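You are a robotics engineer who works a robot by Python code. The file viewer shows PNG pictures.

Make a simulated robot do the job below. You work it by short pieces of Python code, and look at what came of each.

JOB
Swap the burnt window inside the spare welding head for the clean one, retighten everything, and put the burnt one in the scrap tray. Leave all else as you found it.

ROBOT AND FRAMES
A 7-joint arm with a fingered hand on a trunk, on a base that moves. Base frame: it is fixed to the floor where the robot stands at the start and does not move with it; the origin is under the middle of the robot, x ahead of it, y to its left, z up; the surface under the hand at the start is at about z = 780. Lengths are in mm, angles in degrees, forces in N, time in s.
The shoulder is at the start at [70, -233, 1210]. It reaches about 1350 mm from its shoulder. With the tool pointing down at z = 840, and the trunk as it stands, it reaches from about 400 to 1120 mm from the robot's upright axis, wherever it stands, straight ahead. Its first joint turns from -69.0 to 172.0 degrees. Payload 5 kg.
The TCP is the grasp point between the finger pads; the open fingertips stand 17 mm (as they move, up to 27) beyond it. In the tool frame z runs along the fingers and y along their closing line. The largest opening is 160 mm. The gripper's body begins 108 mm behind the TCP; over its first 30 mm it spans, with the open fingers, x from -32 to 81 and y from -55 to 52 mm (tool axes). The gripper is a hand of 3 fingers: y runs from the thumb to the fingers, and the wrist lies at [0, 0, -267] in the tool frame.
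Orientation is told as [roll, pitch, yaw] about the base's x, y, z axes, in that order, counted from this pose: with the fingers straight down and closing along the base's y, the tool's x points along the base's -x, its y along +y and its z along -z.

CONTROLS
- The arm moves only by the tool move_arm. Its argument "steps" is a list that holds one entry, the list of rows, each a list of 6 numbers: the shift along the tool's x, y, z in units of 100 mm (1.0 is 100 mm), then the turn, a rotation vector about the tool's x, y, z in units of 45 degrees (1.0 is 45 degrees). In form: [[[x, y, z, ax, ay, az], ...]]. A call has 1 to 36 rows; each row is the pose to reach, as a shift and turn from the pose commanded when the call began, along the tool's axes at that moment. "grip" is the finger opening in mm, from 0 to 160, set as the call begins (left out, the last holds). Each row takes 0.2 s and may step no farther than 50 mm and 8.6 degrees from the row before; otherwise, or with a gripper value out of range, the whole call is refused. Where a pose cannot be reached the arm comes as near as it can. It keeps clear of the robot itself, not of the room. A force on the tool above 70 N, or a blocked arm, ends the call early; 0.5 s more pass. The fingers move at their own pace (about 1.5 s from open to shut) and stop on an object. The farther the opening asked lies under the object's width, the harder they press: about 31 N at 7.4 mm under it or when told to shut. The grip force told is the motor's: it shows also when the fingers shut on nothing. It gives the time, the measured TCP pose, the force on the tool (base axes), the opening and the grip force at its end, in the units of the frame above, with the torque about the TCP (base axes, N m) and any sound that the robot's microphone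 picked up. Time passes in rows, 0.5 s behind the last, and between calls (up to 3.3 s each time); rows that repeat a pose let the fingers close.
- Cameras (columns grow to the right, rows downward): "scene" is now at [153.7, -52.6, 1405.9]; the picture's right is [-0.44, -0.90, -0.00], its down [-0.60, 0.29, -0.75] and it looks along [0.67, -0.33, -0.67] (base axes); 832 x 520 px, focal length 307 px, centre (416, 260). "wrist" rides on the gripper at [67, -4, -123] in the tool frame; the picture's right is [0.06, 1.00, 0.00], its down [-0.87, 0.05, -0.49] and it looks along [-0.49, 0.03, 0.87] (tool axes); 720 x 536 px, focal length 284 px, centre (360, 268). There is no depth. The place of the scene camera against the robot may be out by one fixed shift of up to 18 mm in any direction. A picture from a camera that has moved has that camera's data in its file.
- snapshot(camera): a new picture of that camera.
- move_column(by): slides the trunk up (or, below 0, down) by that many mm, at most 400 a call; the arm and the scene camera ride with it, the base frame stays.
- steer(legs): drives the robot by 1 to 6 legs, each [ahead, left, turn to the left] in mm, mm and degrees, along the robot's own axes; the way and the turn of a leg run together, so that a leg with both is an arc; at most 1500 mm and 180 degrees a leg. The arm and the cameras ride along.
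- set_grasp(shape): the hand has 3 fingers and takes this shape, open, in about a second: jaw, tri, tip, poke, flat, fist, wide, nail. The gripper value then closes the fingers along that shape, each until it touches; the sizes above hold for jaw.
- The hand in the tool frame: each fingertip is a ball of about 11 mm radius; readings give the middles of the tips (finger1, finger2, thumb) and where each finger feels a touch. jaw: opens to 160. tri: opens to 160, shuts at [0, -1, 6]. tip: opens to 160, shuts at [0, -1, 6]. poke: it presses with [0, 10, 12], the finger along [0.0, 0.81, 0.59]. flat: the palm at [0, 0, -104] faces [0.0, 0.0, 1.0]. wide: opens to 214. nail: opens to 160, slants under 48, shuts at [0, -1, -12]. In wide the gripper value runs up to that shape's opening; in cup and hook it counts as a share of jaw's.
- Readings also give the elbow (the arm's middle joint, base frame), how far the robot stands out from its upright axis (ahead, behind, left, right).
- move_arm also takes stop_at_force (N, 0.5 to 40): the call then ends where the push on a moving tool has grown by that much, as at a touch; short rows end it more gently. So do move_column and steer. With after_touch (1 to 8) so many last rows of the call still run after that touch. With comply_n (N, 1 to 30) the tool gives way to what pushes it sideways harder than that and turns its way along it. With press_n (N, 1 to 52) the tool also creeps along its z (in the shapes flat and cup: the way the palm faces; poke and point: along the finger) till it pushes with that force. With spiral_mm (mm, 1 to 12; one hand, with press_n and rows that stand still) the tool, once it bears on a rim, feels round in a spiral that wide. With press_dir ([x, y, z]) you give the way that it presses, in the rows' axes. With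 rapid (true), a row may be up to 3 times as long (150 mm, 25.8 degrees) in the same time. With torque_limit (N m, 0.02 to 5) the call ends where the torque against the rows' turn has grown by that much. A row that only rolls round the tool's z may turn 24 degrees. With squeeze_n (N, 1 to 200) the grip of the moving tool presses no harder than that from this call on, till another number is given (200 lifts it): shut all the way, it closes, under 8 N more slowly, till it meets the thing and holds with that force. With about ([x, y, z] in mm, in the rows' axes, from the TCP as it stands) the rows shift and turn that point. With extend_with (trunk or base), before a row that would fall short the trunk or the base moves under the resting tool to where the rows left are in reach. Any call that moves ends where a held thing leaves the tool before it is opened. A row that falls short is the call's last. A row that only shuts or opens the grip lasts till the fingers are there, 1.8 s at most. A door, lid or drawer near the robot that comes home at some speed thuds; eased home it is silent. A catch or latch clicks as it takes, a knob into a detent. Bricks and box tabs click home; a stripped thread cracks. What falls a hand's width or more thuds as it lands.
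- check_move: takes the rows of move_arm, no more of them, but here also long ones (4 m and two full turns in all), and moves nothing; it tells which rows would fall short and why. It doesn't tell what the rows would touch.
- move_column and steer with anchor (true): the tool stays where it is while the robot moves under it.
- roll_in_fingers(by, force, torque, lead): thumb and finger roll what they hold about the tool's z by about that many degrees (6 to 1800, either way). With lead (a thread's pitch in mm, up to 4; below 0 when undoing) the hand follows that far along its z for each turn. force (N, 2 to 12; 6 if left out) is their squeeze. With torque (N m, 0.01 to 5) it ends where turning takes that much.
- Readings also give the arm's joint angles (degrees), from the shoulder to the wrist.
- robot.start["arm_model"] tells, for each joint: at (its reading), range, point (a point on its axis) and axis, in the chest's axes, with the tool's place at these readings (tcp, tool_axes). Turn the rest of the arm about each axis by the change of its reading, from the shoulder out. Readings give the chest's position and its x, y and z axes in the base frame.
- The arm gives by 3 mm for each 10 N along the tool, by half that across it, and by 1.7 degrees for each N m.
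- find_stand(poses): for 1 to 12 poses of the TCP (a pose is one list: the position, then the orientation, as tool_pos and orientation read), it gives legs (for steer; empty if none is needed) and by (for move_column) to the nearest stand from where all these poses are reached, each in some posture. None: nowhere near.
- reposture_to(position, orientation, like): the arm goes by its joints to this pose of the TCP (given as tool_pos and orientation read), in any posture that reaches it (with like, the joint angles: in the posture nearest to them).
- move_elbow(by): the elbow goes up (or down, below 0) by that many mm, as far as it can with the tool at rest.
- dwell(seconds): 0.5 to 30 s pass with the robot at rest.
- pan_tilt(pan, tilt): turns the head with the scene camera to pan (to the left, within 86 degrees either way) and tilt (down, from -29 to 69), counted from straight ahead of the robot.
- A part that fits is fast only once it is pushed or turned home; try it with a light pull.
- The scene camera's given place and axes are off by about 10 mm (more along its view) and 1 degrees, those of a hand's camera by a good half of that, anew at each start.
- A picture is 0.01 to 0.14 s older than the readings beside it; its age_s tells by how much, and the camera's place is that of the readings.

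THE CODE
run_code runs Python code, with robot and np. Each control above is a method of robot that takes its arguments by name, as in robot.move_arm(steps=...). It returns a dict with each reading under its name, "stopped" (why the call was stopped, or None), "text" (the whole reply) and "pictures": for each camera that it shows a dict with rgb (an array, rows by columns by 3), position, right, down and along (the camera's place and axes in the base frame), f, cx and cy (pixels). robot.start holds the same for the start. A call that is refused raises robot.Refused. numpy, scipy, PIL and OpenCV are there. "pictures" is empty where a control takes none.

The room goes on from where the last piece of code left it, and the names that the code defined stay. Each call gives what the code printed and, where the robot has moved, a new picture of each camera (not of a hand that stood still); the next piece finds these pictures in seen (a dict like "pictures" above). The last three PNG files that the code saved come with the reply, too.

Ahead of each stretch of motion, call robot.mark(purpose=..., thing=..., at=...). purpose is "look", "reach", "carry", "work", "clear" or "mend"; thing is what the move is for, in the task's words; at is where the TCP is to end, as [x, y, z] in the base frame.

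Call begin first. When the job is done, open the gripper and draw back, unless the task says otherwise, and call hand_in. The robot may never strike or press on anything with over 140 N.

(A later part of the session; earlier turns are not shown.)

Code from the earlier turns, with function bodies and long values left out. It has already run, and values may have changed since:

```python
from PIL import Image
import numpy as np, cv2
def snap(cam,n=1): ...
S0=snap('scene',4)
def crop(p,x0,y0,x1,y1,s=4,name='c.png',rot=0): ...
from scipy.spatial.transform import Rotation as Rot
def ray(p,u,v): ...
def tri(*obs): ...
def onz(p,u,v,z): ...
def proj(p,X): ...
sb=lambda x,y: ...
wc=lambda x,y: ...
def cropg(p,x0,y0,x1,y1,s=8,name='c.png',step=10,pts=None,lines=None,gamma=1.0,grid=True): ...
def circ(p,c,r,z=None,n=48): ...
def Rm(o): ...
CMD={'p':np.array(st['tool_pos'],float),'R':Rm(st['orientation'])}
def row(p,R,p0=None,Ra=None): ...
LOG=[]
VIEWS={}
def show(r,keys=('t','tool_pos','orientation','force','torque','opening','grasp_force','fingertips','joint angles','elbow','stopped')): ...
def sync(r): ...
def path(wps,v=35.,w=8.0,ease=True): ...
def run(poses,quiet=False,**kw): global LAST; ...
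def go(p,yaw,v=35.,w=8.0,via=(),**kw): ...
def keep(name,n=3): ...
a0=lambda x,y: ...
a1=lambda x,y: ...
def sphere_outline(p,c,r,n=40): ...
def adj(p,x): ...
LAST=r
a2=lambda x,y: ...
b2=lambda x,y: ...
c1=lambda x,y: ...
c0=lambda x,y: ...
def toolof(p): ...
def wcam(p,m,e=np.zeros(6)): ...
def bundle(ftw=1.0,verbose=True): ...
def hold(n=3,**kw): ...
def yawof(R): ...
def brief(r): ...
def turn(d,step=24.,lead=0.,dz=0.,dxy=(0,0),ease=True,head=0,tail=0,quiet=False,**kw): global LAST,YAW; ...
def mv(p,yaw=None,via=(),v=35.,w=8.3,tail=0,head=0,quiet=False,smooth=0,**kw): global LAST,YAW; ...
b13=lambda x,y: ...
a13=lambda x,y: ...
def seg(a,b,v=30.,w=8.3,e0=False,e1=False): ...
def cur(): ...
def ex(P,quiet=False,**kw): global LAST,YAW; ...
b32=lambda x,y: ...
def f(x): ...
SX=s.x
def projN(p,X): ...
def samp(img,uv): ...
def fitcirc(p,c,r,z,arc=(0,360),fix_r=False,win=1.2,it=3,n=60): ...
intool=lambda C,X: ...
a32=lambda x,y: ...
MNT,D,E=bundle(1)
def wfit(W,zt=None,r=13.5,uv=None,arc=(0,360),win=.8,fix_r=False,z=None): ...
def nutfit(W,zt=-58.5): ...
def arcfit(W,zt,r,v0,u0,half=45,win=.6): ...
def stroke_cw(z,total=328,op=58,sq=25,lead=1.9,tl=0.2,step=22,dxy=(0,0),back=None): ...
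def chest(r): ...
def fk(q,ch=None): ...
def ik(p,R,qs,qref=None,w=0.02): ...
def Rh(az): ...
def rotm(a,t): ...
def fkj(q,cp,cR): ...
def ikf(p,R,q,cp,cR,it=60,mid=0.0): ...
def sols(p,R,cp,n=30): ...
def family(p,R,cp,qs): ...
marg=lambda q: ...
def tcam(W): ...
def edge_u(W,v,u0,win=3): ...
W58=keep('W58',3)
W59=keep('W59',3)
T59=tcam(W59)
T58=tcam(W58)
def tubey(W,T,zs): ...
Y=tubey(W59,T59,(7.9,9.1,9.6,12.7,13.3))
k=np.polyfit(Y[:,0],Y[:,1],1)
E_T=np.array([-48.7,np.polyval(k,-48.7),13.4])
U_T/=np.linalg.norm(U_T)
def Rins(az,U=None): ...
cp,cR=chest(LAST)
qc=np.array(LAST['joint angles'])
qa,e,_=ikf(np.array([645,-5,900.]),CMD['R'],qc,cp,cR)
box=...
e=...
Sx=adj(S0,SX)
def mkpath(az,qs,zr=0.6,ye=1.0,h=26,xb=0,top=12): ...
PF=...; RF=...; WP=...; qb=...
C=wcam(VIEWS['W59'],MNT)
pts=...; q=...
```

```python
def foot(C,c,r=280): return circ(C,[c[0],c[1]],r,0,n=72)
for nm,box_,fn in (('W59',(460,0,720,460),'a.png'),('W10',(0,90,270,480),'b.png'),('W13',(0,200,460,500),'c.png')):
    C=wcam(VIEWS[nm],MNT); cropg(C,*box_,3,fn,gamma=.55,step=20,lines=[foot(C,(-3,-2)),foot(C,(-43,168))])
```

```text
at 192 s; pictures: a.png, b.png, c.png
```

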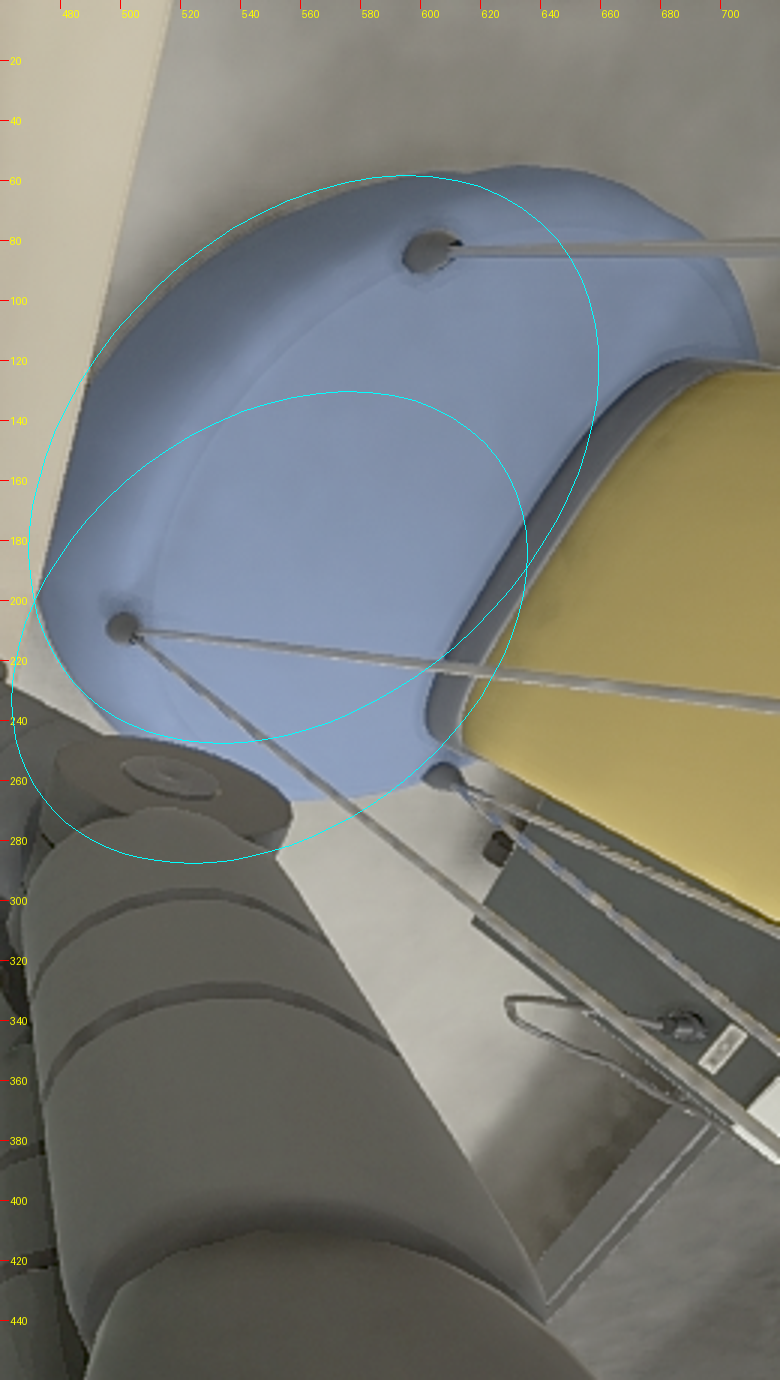

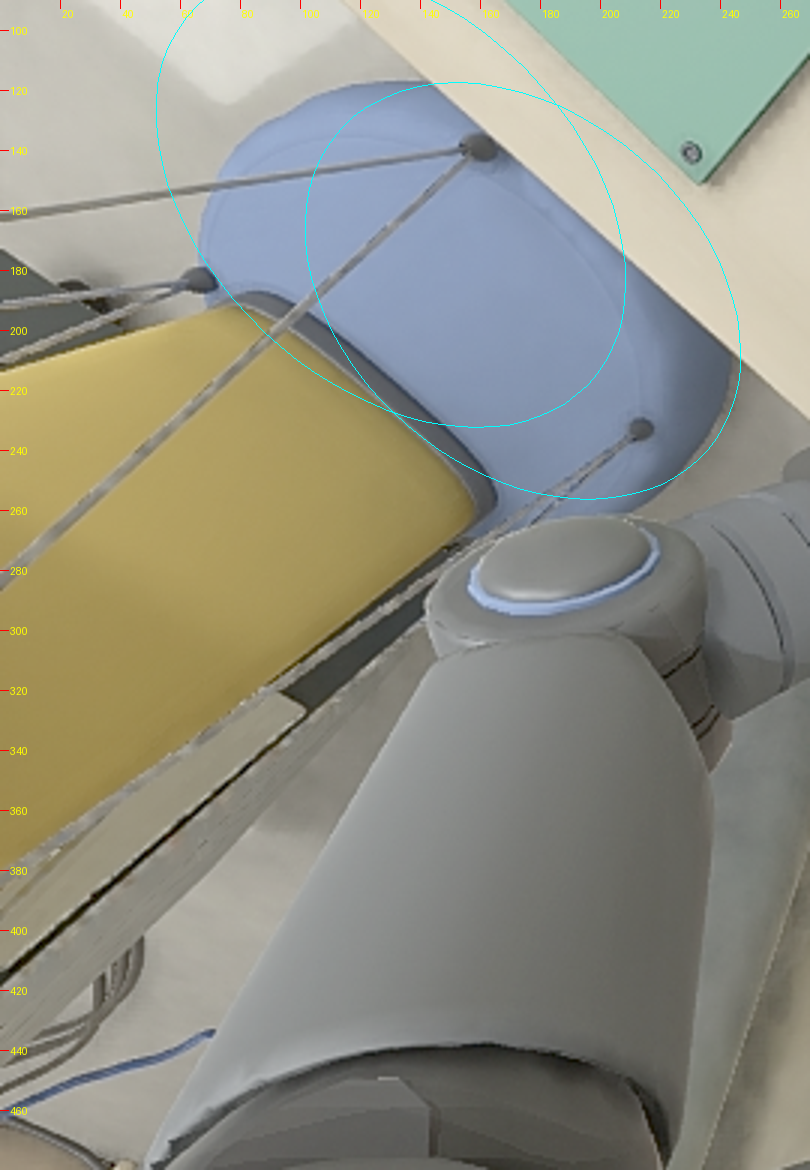

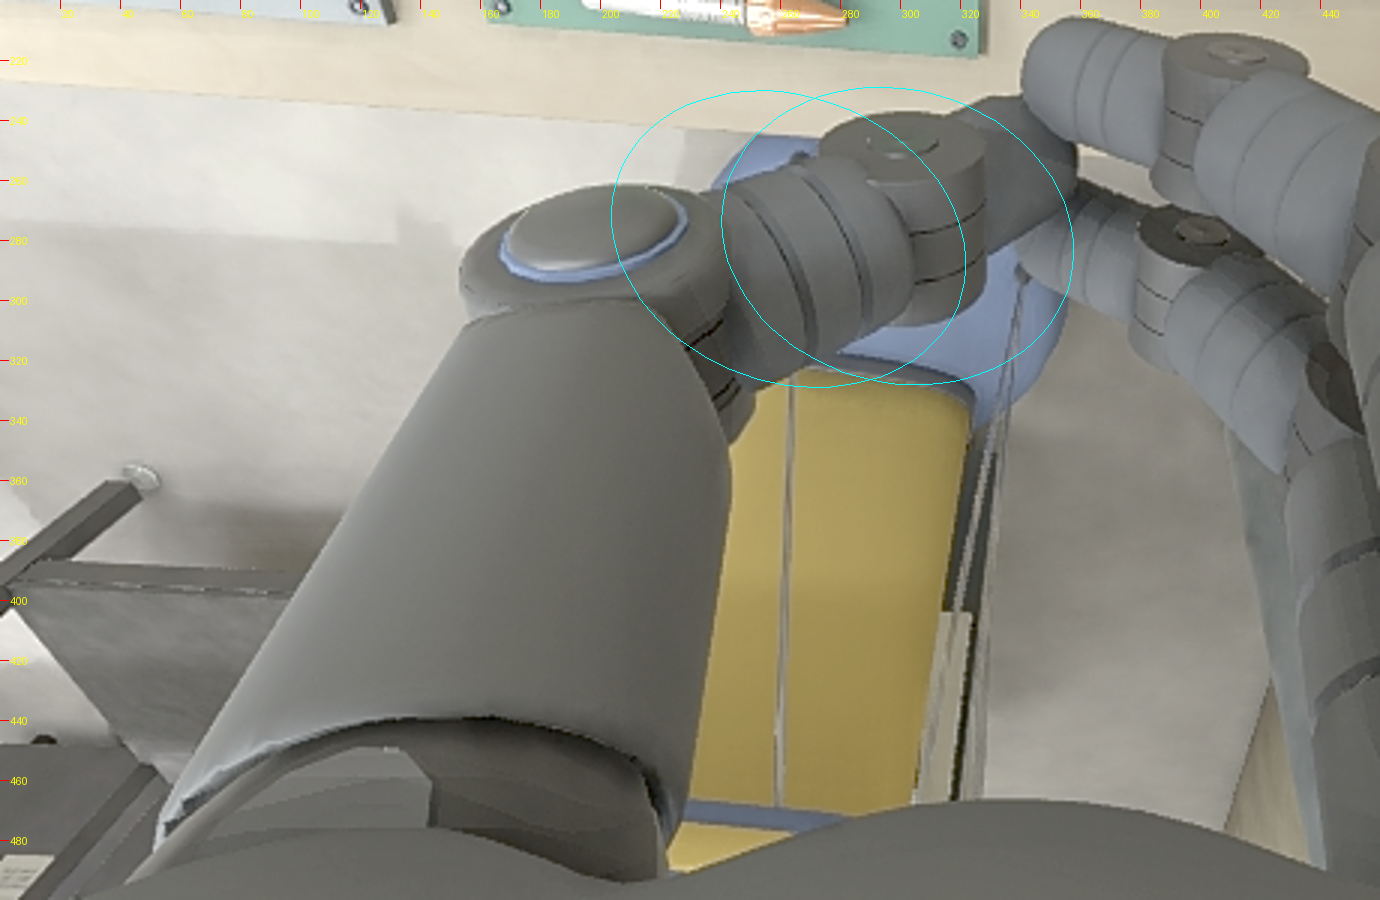

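```python
SH=np.array([-50,150,0.])
def mkpath2(az,qs,start,cp,zr=0.6,ye=1.0,h=26,top=6,n=12):
    RF=Rins(az); PF=np.array([748.5,-225.3,952+h])-RF@E_T
    qa,e1,_=ikf(start,Rm([0,0,95.4]),np.array([115,30,-116,116,-64,14,-2.]),cp,cR)
    qb,e,pts=ikf(PF,RF,np.array(qs,float),cp,cR)
    WP=[]
    for t in np.linspace(0,1,n+1)[1:]:
        p,R,_,_=fkj(qa+(qb-qa)*t,cp,cR)
        p[2]=start[2]+(PF[2]+top-start[2])*np.sin(min(1,t/zr)*np.pi/2); p[1]=start[1]+(PF[1]-start[1])*t**ye
        if t==1: p,R=PF+[0,0,0],RF
        WP.append((p,R))
    clr=min(np.hypot(np.clip(np.hypot(P[:,0]-748.5,P[:,1]+223)-30,0,None),np.clip(P[:,2]-952,0,None)).min() for P in [p+box@R.T for p,R in WP])
    return WP,PF,RF,qb,pts,clr
start=np.array([642,-4,890.])
for az,qs in ((-20,[104,50,-130,128,-35,-99,-115]),(-25,[104,50,-133,128,-11,-101,-135]),(-30,[104,50,-133,128,-3,-103,-143])):
    for zr,ye in ((0.6,1.0),(0.9,1.0),(0.9,1.4)):
        WP,PF,RF,qb,pts,clr=mkpath2(az,qs,start,cp+SH,zr,ye)
        rows=[row(start,CMD['R']),row(start-SH,CMD['R'])]+[row(p-SH,R) for p,R in WP]+[row(PF-SH-[0,0,45],RF),row(PF-SH-[0,0,40]-RF[:,2]*45,RF)]
        t=robot.check_move(steps=[rows])['text'].split('\n')[0]
        sv=np.linalg.svd(fkj(qb,cp+SH,cR)[3])[1][-1]
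        print(az,zr,ye,qb.round(),pts[3].round(),'clr',round(clr),'sv',round(sv,2),t[:120])
```

```text
-20 0.6 1.0 [ 111.   55. -132.  133.  -40.  -94. -113.] [ 350. -526. 1314.] clr 26 sv 0.59 every row is in reach
-20 0.9 1.0 [ 111.   55. -132.  133.  -40.  -94. -113.] [ 350. -526. 1314.] clr 26 sv 0.59 every row is in reach
-20 0.9 1.4 [ 111.   55. -132.  133.  -40.  -94. -113.] [ 350. -526. 1314.] clr 26 sv 0.59 would fall short: row 13, 14, 15, 16 (row 13: joint 3, 5 at its end (1 is at the shoulder); short by 6.0 mm and 3.0 degr
-25 0.6 1.0 [ 111.   54. -135.  132.  -15.  -98. -135.] [ 355. -523. 1312.] clr 26 sv 0.76 every row is in reach
-25 0.9 1.0 [ 111.   54. -135.  132.  -15.  -98. -135.] [ 355. -523. 1312.] clr 26 sv 0.76 every row is in reach
-25 0.9 1.4 [ 111.   54. -135.  132.  -15.  -98. -135.] [ 355. -523. 1312.] clr 26 sv 0.76 every row is in reach
-30 0.6 1.0 [ 107.   54. -132.  131.   -3. -103. -146.] [ 368. -517. 1292.] clr 26 sv 0.96 every row is in reach
-30 0.9 1.0 [ 107.   54. -132.  131.   -3. -103. -146.] [ 368. -517. 1292.] clr 26 sv 0.96 every row is in reach
-30 0.9 1.4 [ 107.   54. -132.  131.   -3. -103. -146.] [ 368. -517. 1292.] clr 26 sv 0.96 every row is in reach
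at 192 s; pictures: scene, wrist
```

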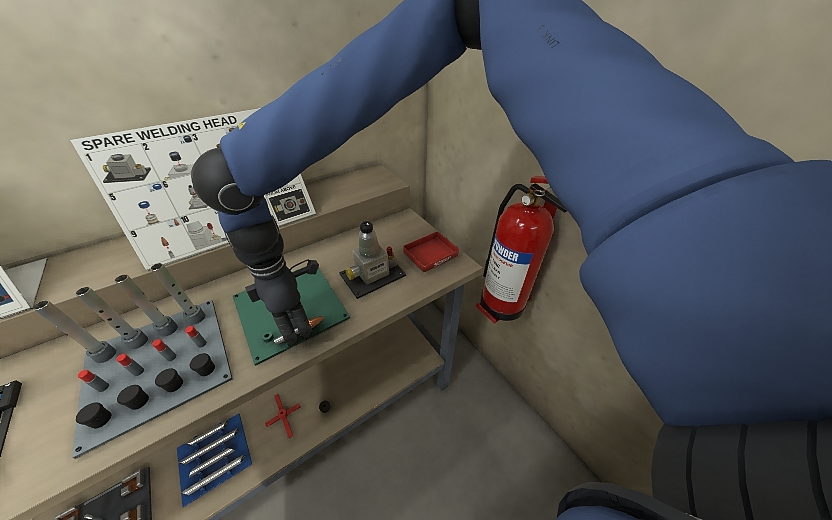

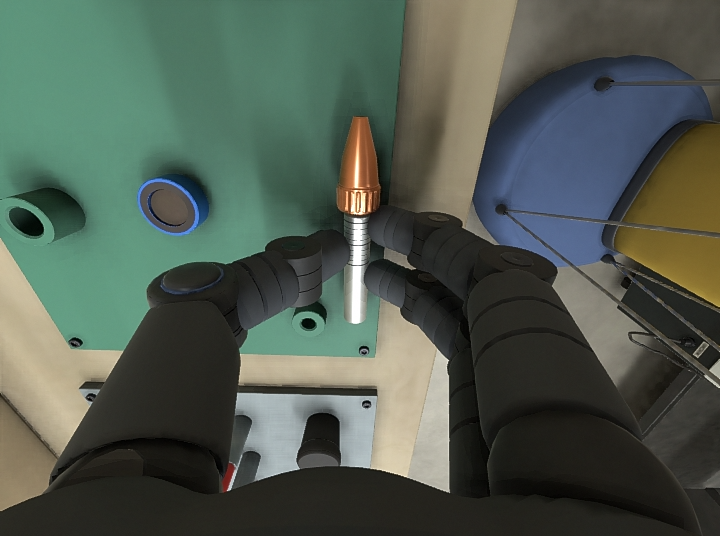

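```python
c=cur()
r=ex(seg(c,c+[0,0,36,0],v=12,e0=True,e1=True))
r=robot.steer(legs=[[-50,150,0]],anchor=True); LAST=r; LOG.append(r); print(r['text'])
W60=keep('W60',3); print(toolof(W60)[0])
print(tubey(W60,tcam(W60),(7.9,9.1,9.6,12.7,13.3)))
cropg(W60,290,90,420,350,4,'a.png',gamma=.8)
```

```text
t 193.7 p [638.0, -3.6, 849.8] o [0.0, -0.1, 96.0] F [-1.0, -1.2, -1.6]  T [0.01, 0.0, 0.01] op 10.2 18.2 J7 -1.0 stop None {}
t: 197.5
tool_pos: [638.3, -2.8, 851.3]
orientation: [0.0, -0.2, 96.0]
force: [-0.3, -0.2, -1.3]
torque: [0.02, 0.01, -0.05]
opening: 10.2
grasp_force: 18.6
shape: tri
fingertips: [[15.6, 15.6, 6.6], [-15.5, 15.9, 6.4], [0.1, -12.9, 4.3]]
touch: [[16.3, 7.9, 7.1], [-14.9, 9.1, 7.7], [-0.5, -5.2, 7.2]]
joint angles: [115.2, 31.8, -124.9, 115.3, -62.3, 10.4, -16.5]
elbow: [475.5, -351.3, 1399.2]
trunk travel left (down, up): [-600.0, 340.0]
robot x, y, heading: [-50.9, 148.5, 0.0]
stands out: [761.0, 280.0, 280.0, 603.0]
chest position: [-45.5, 146.2, 1207.9]
chest axes: [[1.0, 0.0, -0.0045], [0.0, 1.0, 0.0036], [0.0045, -0.0036, 1.0]]
head pan, tilt: [-26.0, 41.4]
[638.8   -0.79 850.31]
[[ 59.71   0.7    7.9    7.99]
 [ 38.71   1.35   9.1   18.02]
 [ 26.72   1.41   9.6   20.94]
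 [-35.54   2.93  12.7   14.04]
 [-47.54   3.06  13.3   13.67]]
at 198 s; pictures: scene, wrist, a.png
```

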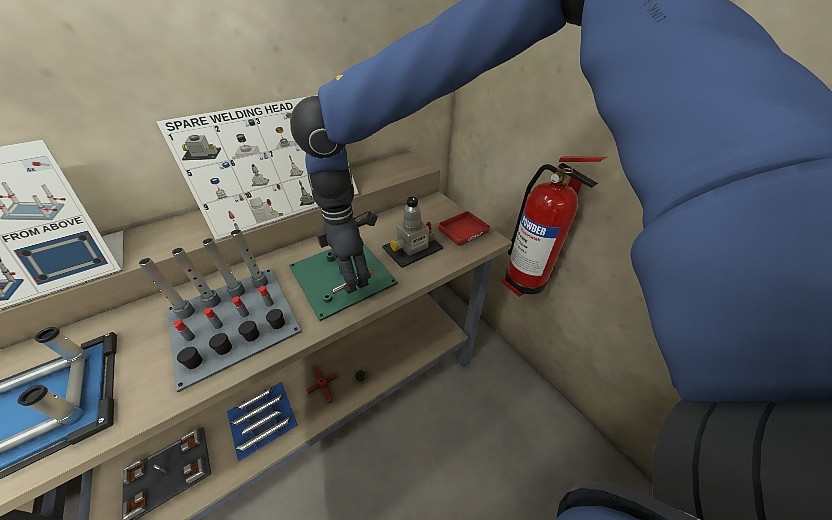

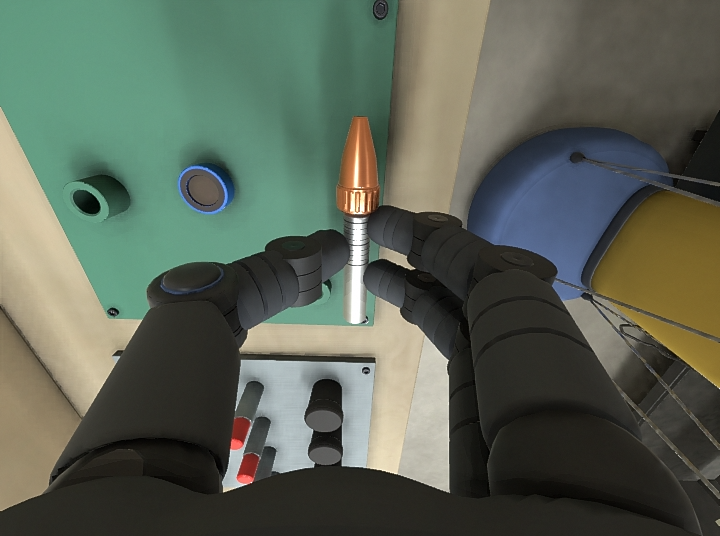

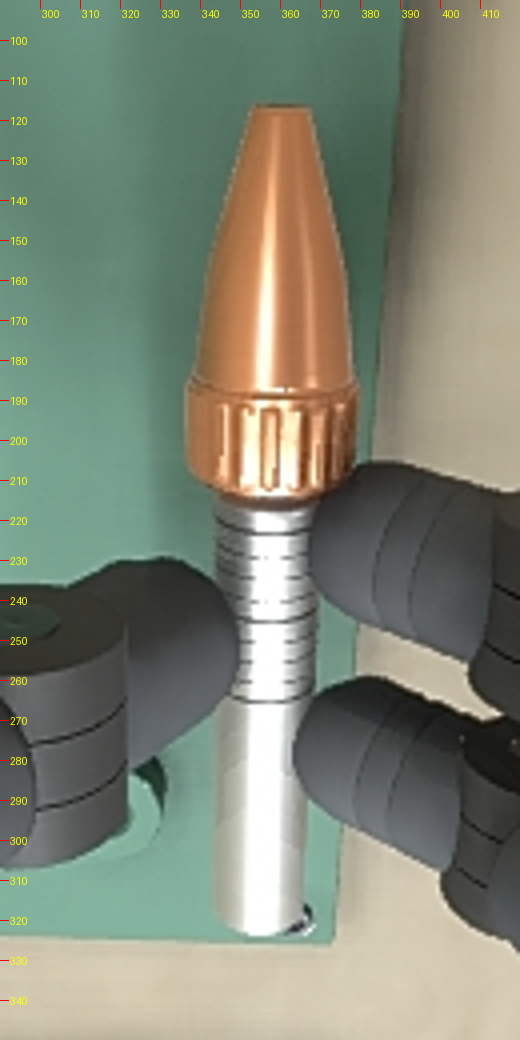

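```python
C=wcam(W60,MNT); print('matNR',onz(C,380.3,9.0,787.7),D['matNR'])
CMD['p']=(np.array(LAST['tool_pos'])+toolof(W60)[0])/2; CMD['R']=Rm([0,0,95.8]); OFF=np.zeros(3)
E_T=np.array([-48.7,3.1,13.4])
cp,cR=chest(LAST)
def mkpath3(az,qs,start,zr=0.7,h=26,top=6,n=12):
    RF=Rins(az); PF=np.array([748.5,-223.2,952+h])-RF@E_T
    qa,e1,_=ikf(start,CMD['R'],np.array(LAST['joint angles']),cp,cR)
    qb,e,pts=ikf(PF,RF,np.array(qs,float),cp,cR)
    WP=[(start,CMD['R'].copy())]
    for t in np.linspace(0,1,n+1)[1:]:
        p,R,_,_=fkj(qa+(qb-qa)*t,cp,cR)
        p[2]=start[2]+(PF[2]+top-start[2])*np.sin(min(1,t/zr)*np.pi/2); p[1]=start[1]+(PF[1]-start[1])*t**1.1
        if t==1: p,R=PF,RF
        WP.append((p,R))
    return WP,PF,RF
WP,PF,RF=mkpath3(-28,[104,50,-133,128,-6,-102,-140],CMD['p']+[2,-1,30])
P=path(WP,v=25,w=7); print(len(P),min(np.hypot(np.clip(np.hypot(Q[:,0]-748.5,Q[:,1]+223)-30,0,None),np.clip(Q[:,2]-952,0,None)).min() for Q in [p+box@R.T for p,R in P]))
t=robot.check_move(steps=[[row(p,R) for p,R in P]+[row(PF-[0,0,45],RF)]])['text']; print(t)
if t.startswith('every'):
    robot.mark(purpose='mend',thing='tube with nozzle: carry upright over the lock nut',at=[float(x) for x in PF])
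    r=run(P)
    W61=keep('W61',4); S12=adj(snap('scene',3),SX)
    cropg(W61,270,90,440,440,3,'a.png',gamma=.8)
```

```text
matNR [ 642.22 -111.38  787.7 ] [ 643.45 -111.52  787.75]
22 25.744870789186052
every row is in reach
fingertips at the last pose, as now bent (base frame): [[739.0, -234.0, 996.0], [738.0, -233.0, 966.0], [750.0, -206.0, 982.0]]
t: 202.4
tool_pos: [740.2, -216.2, 1026.7]
orientation: [-22.4, 87.1, 129.8]
force: [0.5, -1.0, -1.0]
torque: [0.02, 0.01, -0.03]
opening: 10.1
grasp_force: 18.7
shape: tri
fingertips: [[15.6, 15.6, 6.6], [-14.8, 16.6, 5.5], [0.4, -13.3, 3.8]]
touch: [[15.4, 7.1, 8.3], [-14.9, 7.6, 8.9], [-0.5, -4.9, 6.8]]
joint angles: [104.2, 56.1, -125.3, 132.3, -12.4, -101.9, -142.7]
elbow: [354.6, -531.7, 1266.2]
joints allow a turn about the tool's z of: [320.0, -30.0]
trunk travel left (down, up): [-600.0, 340.0]
robot x, y, heading: [-50.9, 148.4, 0.0]
stands out: [817.0, 280.0, 280.0, 780.0]
chest position: [-44.5, 144.8, 1204.5]
chest axes: [[1.0, -0.0001, -0.0039], [0.0001, 1.0, 0.0045], [0.0039, -0.0045, 1.0]]
head pan, tilt: [-26.0, 41.4]
at 202 s; pictures: scene, wrist, a.png
```

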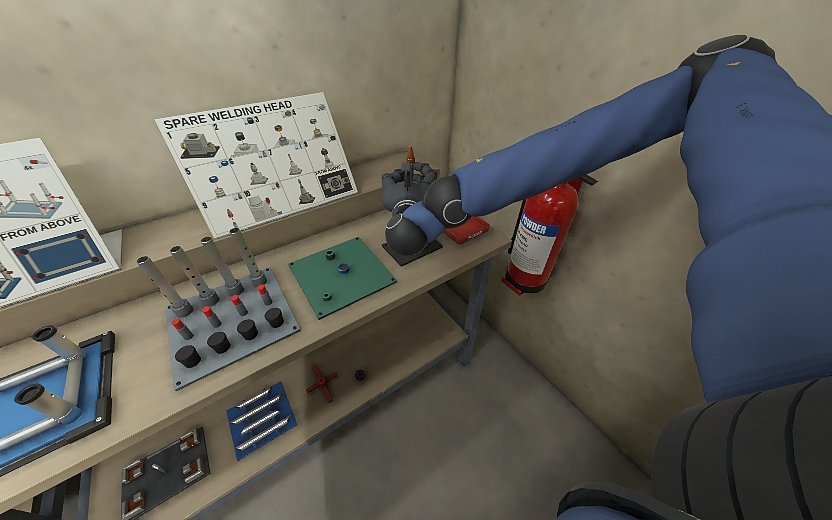

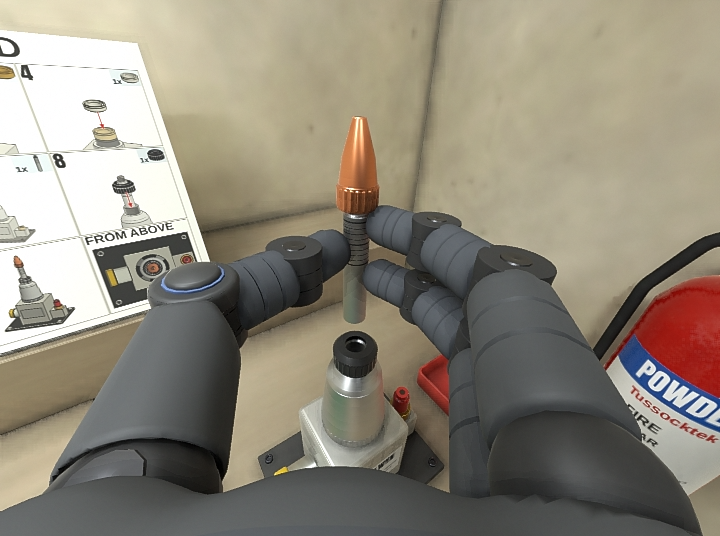

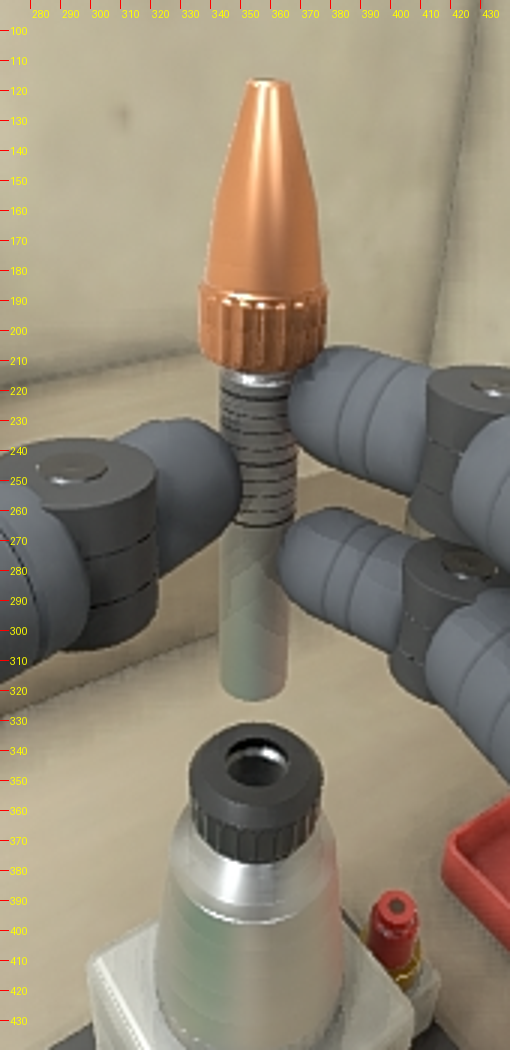

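```python
def overlay(W,fn,zn=952,ax=None,box_=(325,285,385,385),s=12):
    C=wcam(W,MNT); Ew=C['tp']+C['tR']@E_T; U=C['tR']@U_T
    H=onz(C,*ax,zn)
    cropg(C,*box_,s,fn,gamma=.6,lines=[circ(C,Ew,6.65,Ew[2]),circ(C,H,7.35,zn),circ(C,H,12.4,zn),circ(C,H,15,zn-3.5)])
    return C,Ew,U,H
C,Ew,U,H=overlay(W61,'a.png',ax=(355.8,344.3)); print('tp',C['tp'],'end',Ew,'dir',U.round(3).tolist(),'hole',H)
print(tubey(W61,tcam(W61),(7.9,9.1,9.6,12.7,13.3)))
cropg(W61,240,400,460,490,6,'b.png',gamma=.7,pts=[proj(C,D[k]) for k in('plFL','plFR','plNR','plNL','plcFL','plcNR')])
print([ (k,proj(C,D[k])) for k in('plFL','plNR','plcFL','plcNR')])
```

```text
tp [ 741.01 -215.49 1024.88] end [ 749.74 -222.5   975.53] dir [-0.0, 0.002, 1.0] hole [ 747.87 -223.09  952.  ]
[[ 59.7    0.58   7.9    7.36]
 [ 38.71   1.23   9.1   17.32]
 [ 26.72   1.47   9.6   20.81]
 [-35.56   2.5   12.7   13.95]
 [-47.54   3.09  13.3   14.18]]
[('plFL', array([269.38, 459.67])), ('plNR', array([432.97, 463.13])), ('plcFL', array([257.97, 458.32])), ('plcNR', array([445.31, 467.11]))]
at 202 s; pictures: a.png, b.png
```

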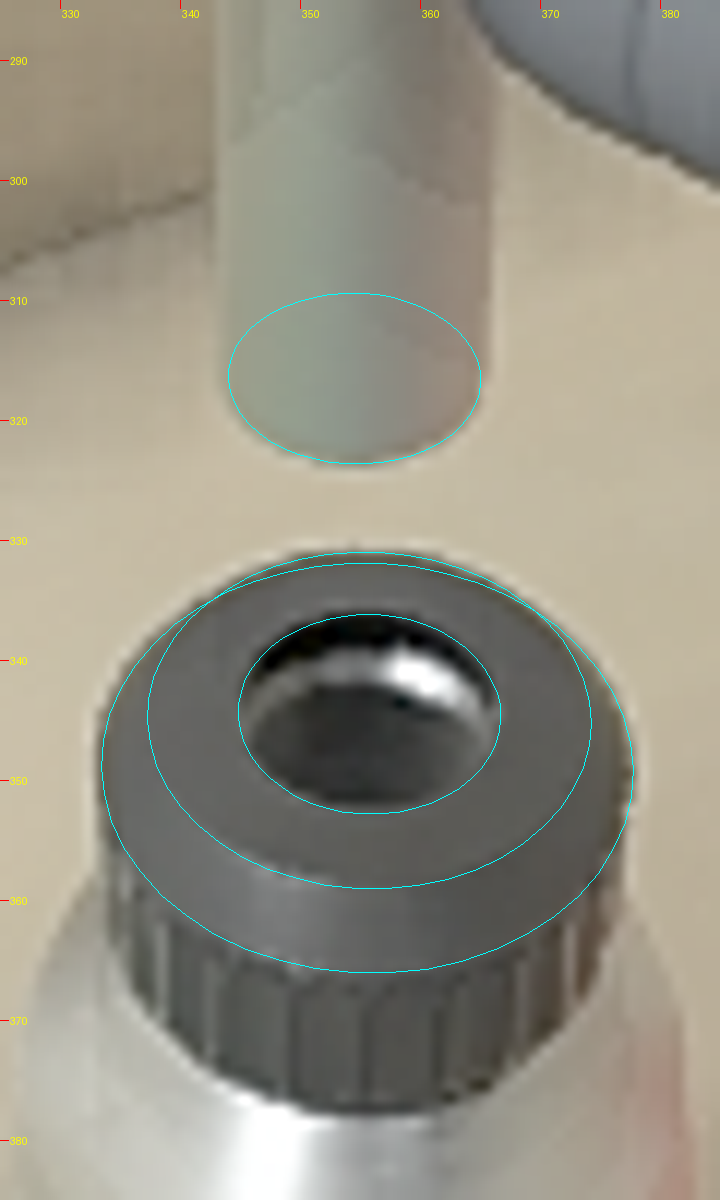

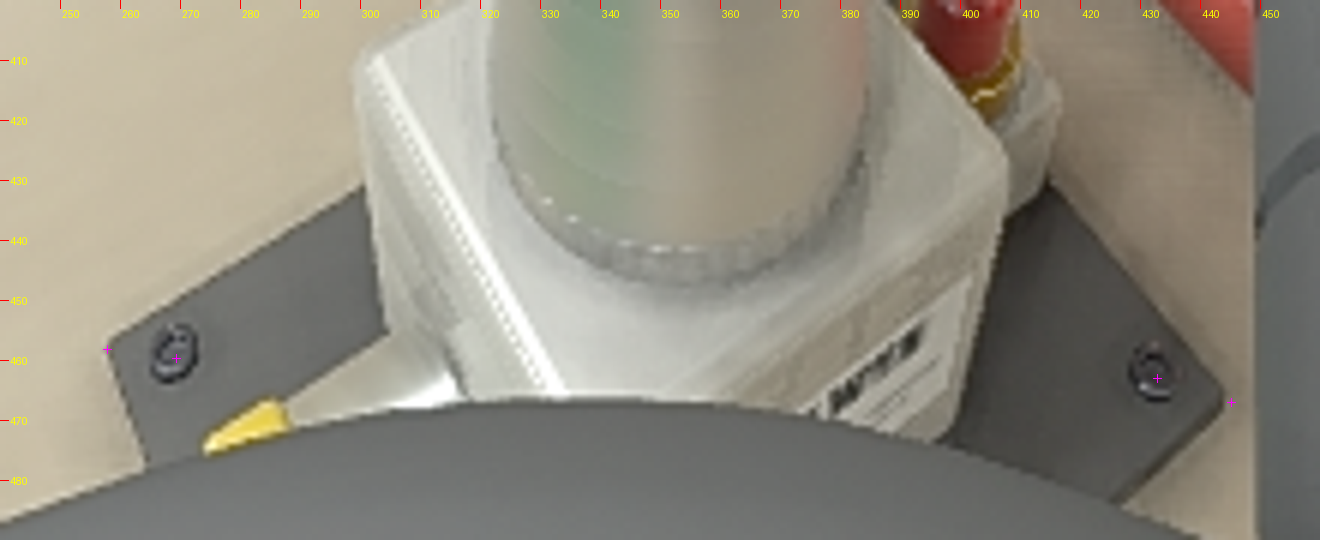

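```python
def shift(d,v=5.,tail=0,**kw):
    d=np.array(d,float); n=max(1,int(np.ceil(np.linalg.norm(d)/v)))
    P=[(CMD['p']+d*(i+1)/n,CMD['R'].copy()) for i in range(n)]; P+=[P[-1]]*tail
    p0,R0_=CMD['p'].copy(),CMD['R'].copy()
    r=run(P,quiet=True,**kw)
    if r['stopped'] or 'press_n' in kw:
        CMD['R']=R0_
        if 'press_n' not in kw:
            u=d/np.linalg.norm(d); CMD['p']=p0+u*np.clip((np.array(r['tool_pos'])-p0)@u,0,np.linalg.norm(d))
    brief(r); return r
robot.mark(purpose='mend',thing='tube with nozzle: insert into the cone',at=[740,-216,983])
R=CMD['R']; d=R[:,1]*0.9-R[:,2]*0.7; d[2]=-20
r=shift(d,v=5,tail=1); print(r['joint angles'],r['elbow'])
W62=keep('W62',4)
C=wcam(W62,MNT); print(proj(C,H),C['tp'])
cropg(W62,325,285,385,385,12,'a.png',gamma=.6)
cropg(W62,240,400,460,490,6,'b.png',gamma=.7,pts=[proj(C,D[k]) for k in('plFL','plFR','plNR','plNL','plcFL','plcNR')])
```

```text
t 203.8 p [738.7, -217.0, 1008.2] o [-25.3, 87.0, 126.8] F [-0.7, -1.1, -0.8]  T [0.02, 0.01, 0.01] op 10.1 18.3 J7 -138.3 stop None {}
[102.2, 55.7, -124.4, 131.6, -16.4, -102.5, -138.3] [358.0, -527.3, 1252.3]
[355.93 322.99] [ 739.99 -215.47 1006.48]
at 204 s; pictures: scene, wrist, a.png, b.png
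```

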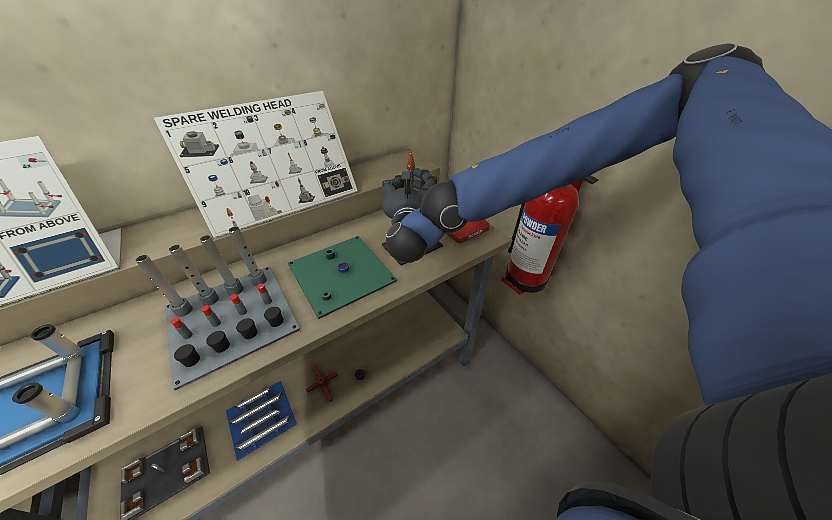

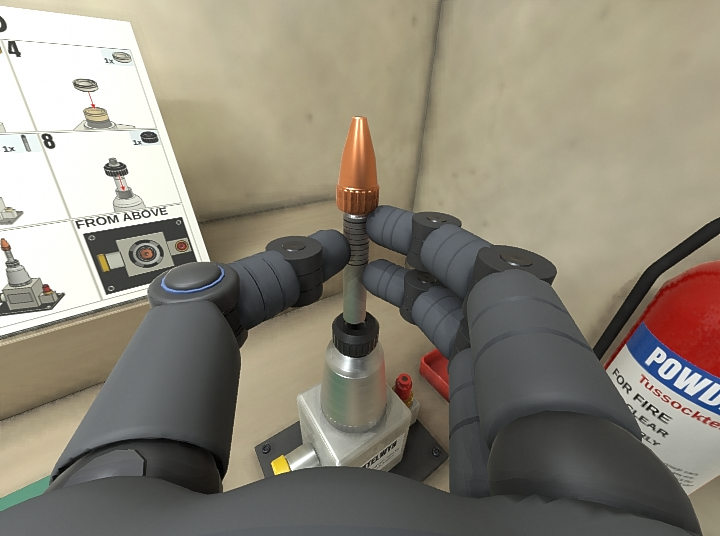

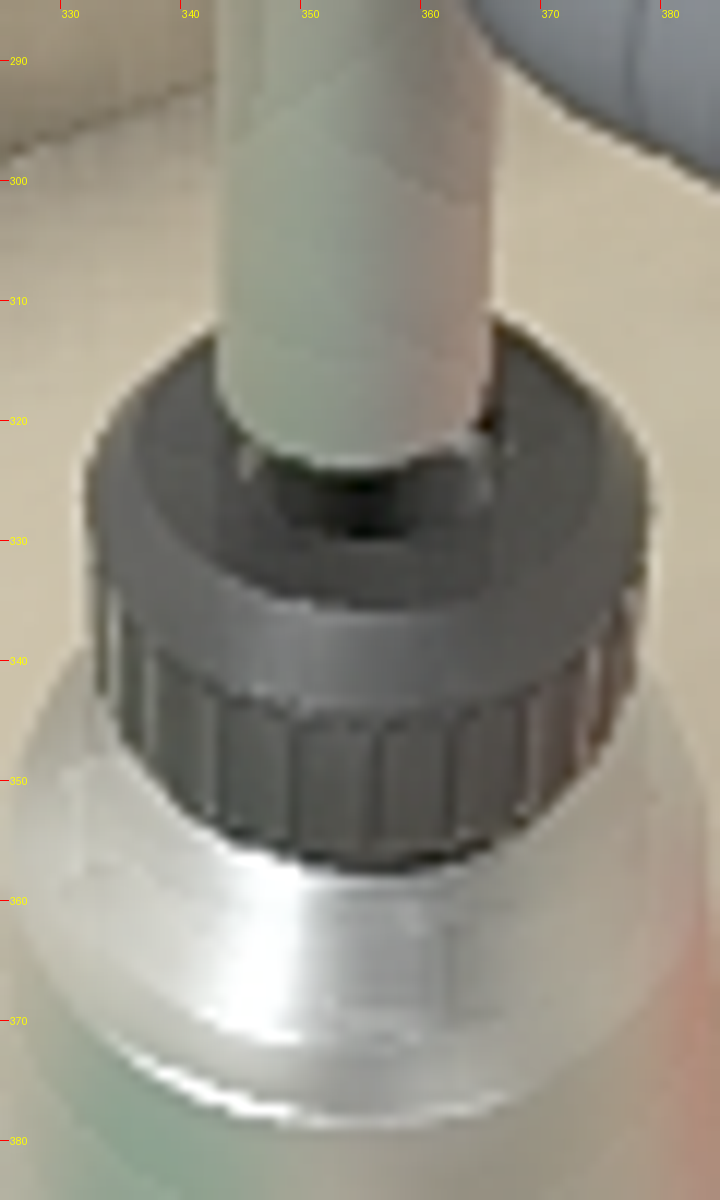

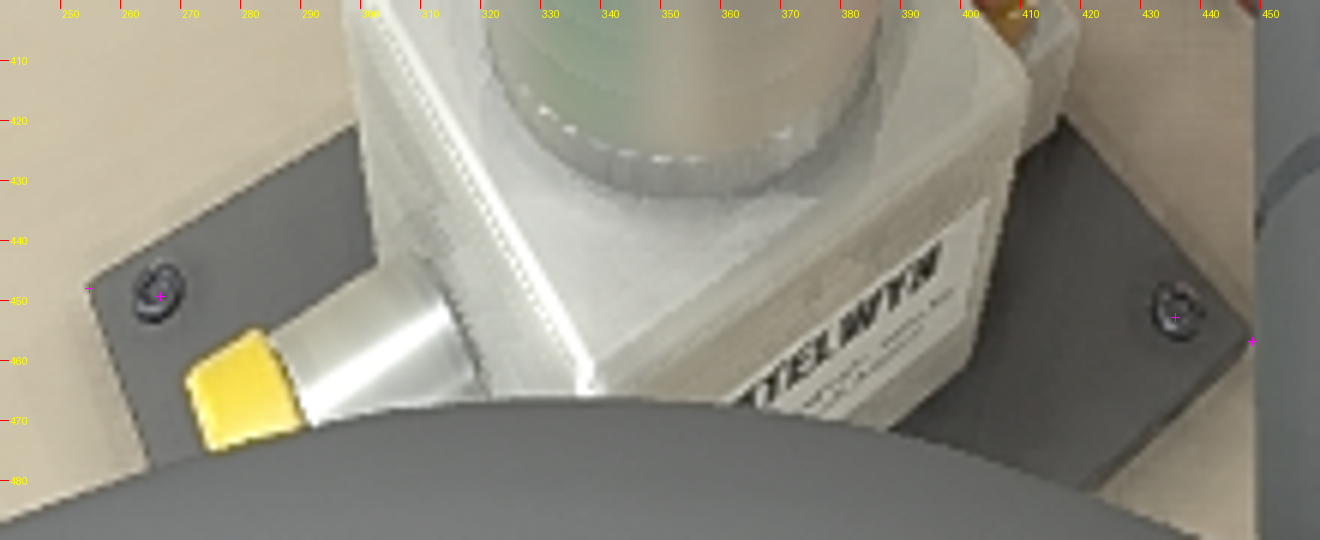

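```python
R=CMD['R']; d=R[:,1]*0.8+R[:,2]*1.0; d[2]=-1.5
r=shift(d,v=5)
r=shift([0,0,-13],v=1.0,stop_at_force=2.0); print(r['fingertips'],r.get('touch'),CMD['p'])
W63=keep('W63',4)
cropg(W63,320,260,390,370,10,'a.png',gamma=.6); print(tubey(W63,tcam(W63),(7.9,9.1,9.6,12.7,13.3))[:3],toolof(W63)[0])
```

```text
t 204.4 p [740.7, -218.9, 1005.5] o [-25.1, 87.0, 127.2] F [-0.3, 0.6, 0.1]  T [0.03, -0.03, -0.01] op 9.9 17.4 J7 -137.8 stop None {}
t 207.2 p [739.6, -218.6, 992.0] o [-24.5, 86.9, 127.6] F [-1.2, 0.1, -0.9]  T [0.01, 0.07, -0.02] op 10.8 17.9 J7 -135.2 stop None {}
[[14.4, 15.6, 5.1], [-14.9, 14.3, 4.6], [0.0, -12.7, 4.4]] [[15.4, 6.7, 8.4], [-14.9, 8.2, 8.2], [-0.9, -5.0, 7.3]] [ 739.24 -217.93  992.87]
[[59.68  0.26  7.9   7.45]
 [38.68  0.77  9.1  17.51]
 [26.72  1.36  9.6  20.36]] [ 740.81 -216.93  990.84]
at 207 s; pictures: scene, wrist, a.png
```

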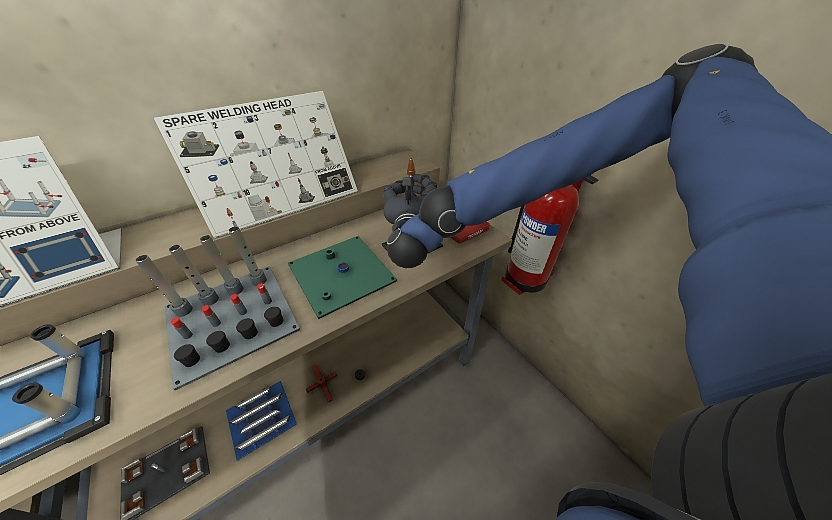

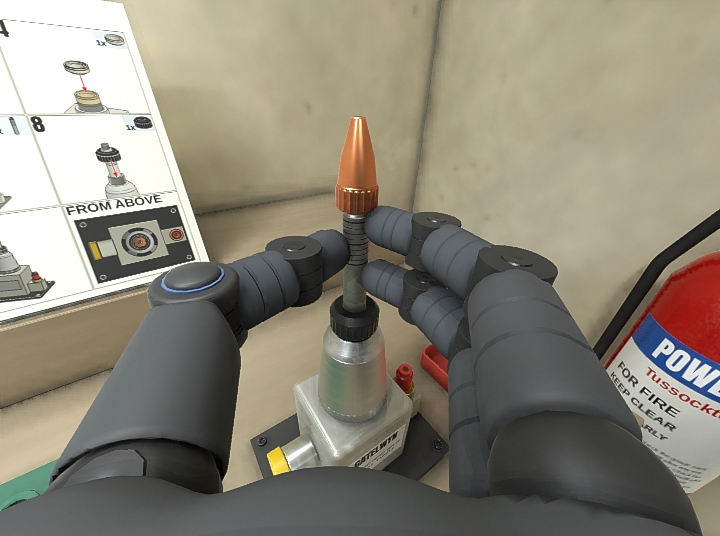

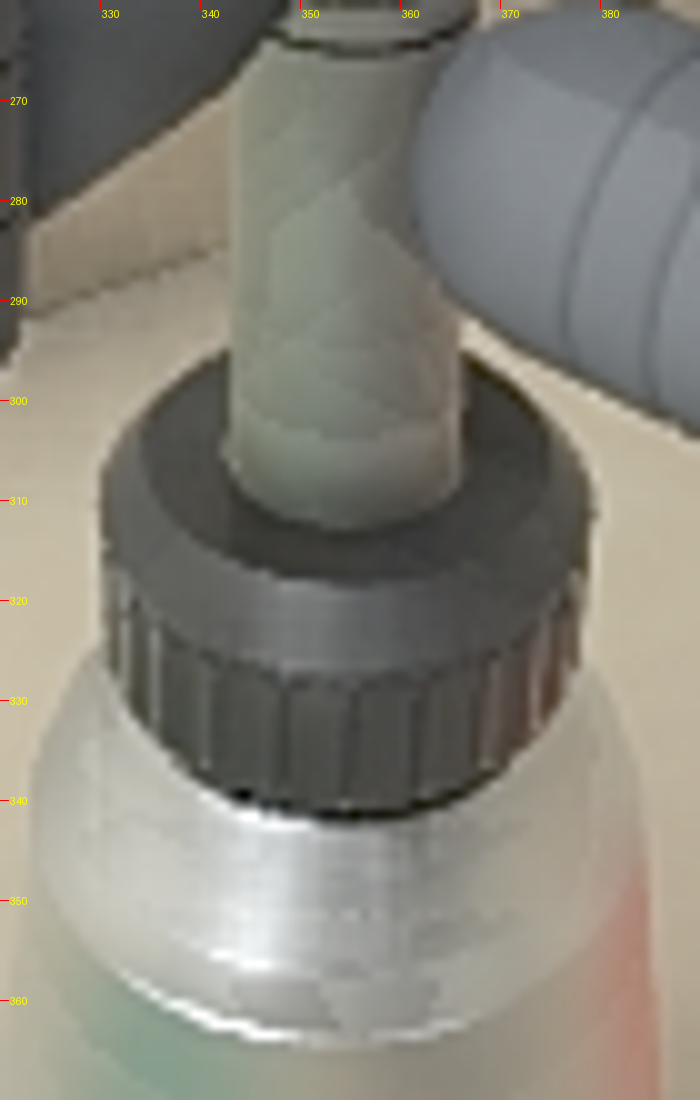

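```python
r=shift([0,0,-12],v=1.5,stop_at_force=4.0); print(r['fingertips'],r.get('touch'),CMD['p'])
W64=keep('W64',4)
cropg(W64,300,180,420,370,6,'a.png',gamma=.6); print(toolof(W64)[0])
```

```text
t 209.3 p [739.9, -218.3, 979.1] o [-24.8, 86.9, 127.2] F [-1.7, 0.6, 0.2]  T [-0.01, 0.06, -0.03] op 10.9 18.0 J7 -132.7 stop None {}
[[14.4, 15.6, 5.1], [-14.9, 14.3, 4.6], [0.0, -12.7, 4.4]] [[15.0, 7.6, 7.7], [-15.2, 8.1, 8.3], [0.5, -4.7, 6.8]] [ 739.24 -217.93  980.87]
[ 740.06 -215.74  979.82]
at 209 s; pictures: scene, wrist, a.png
```

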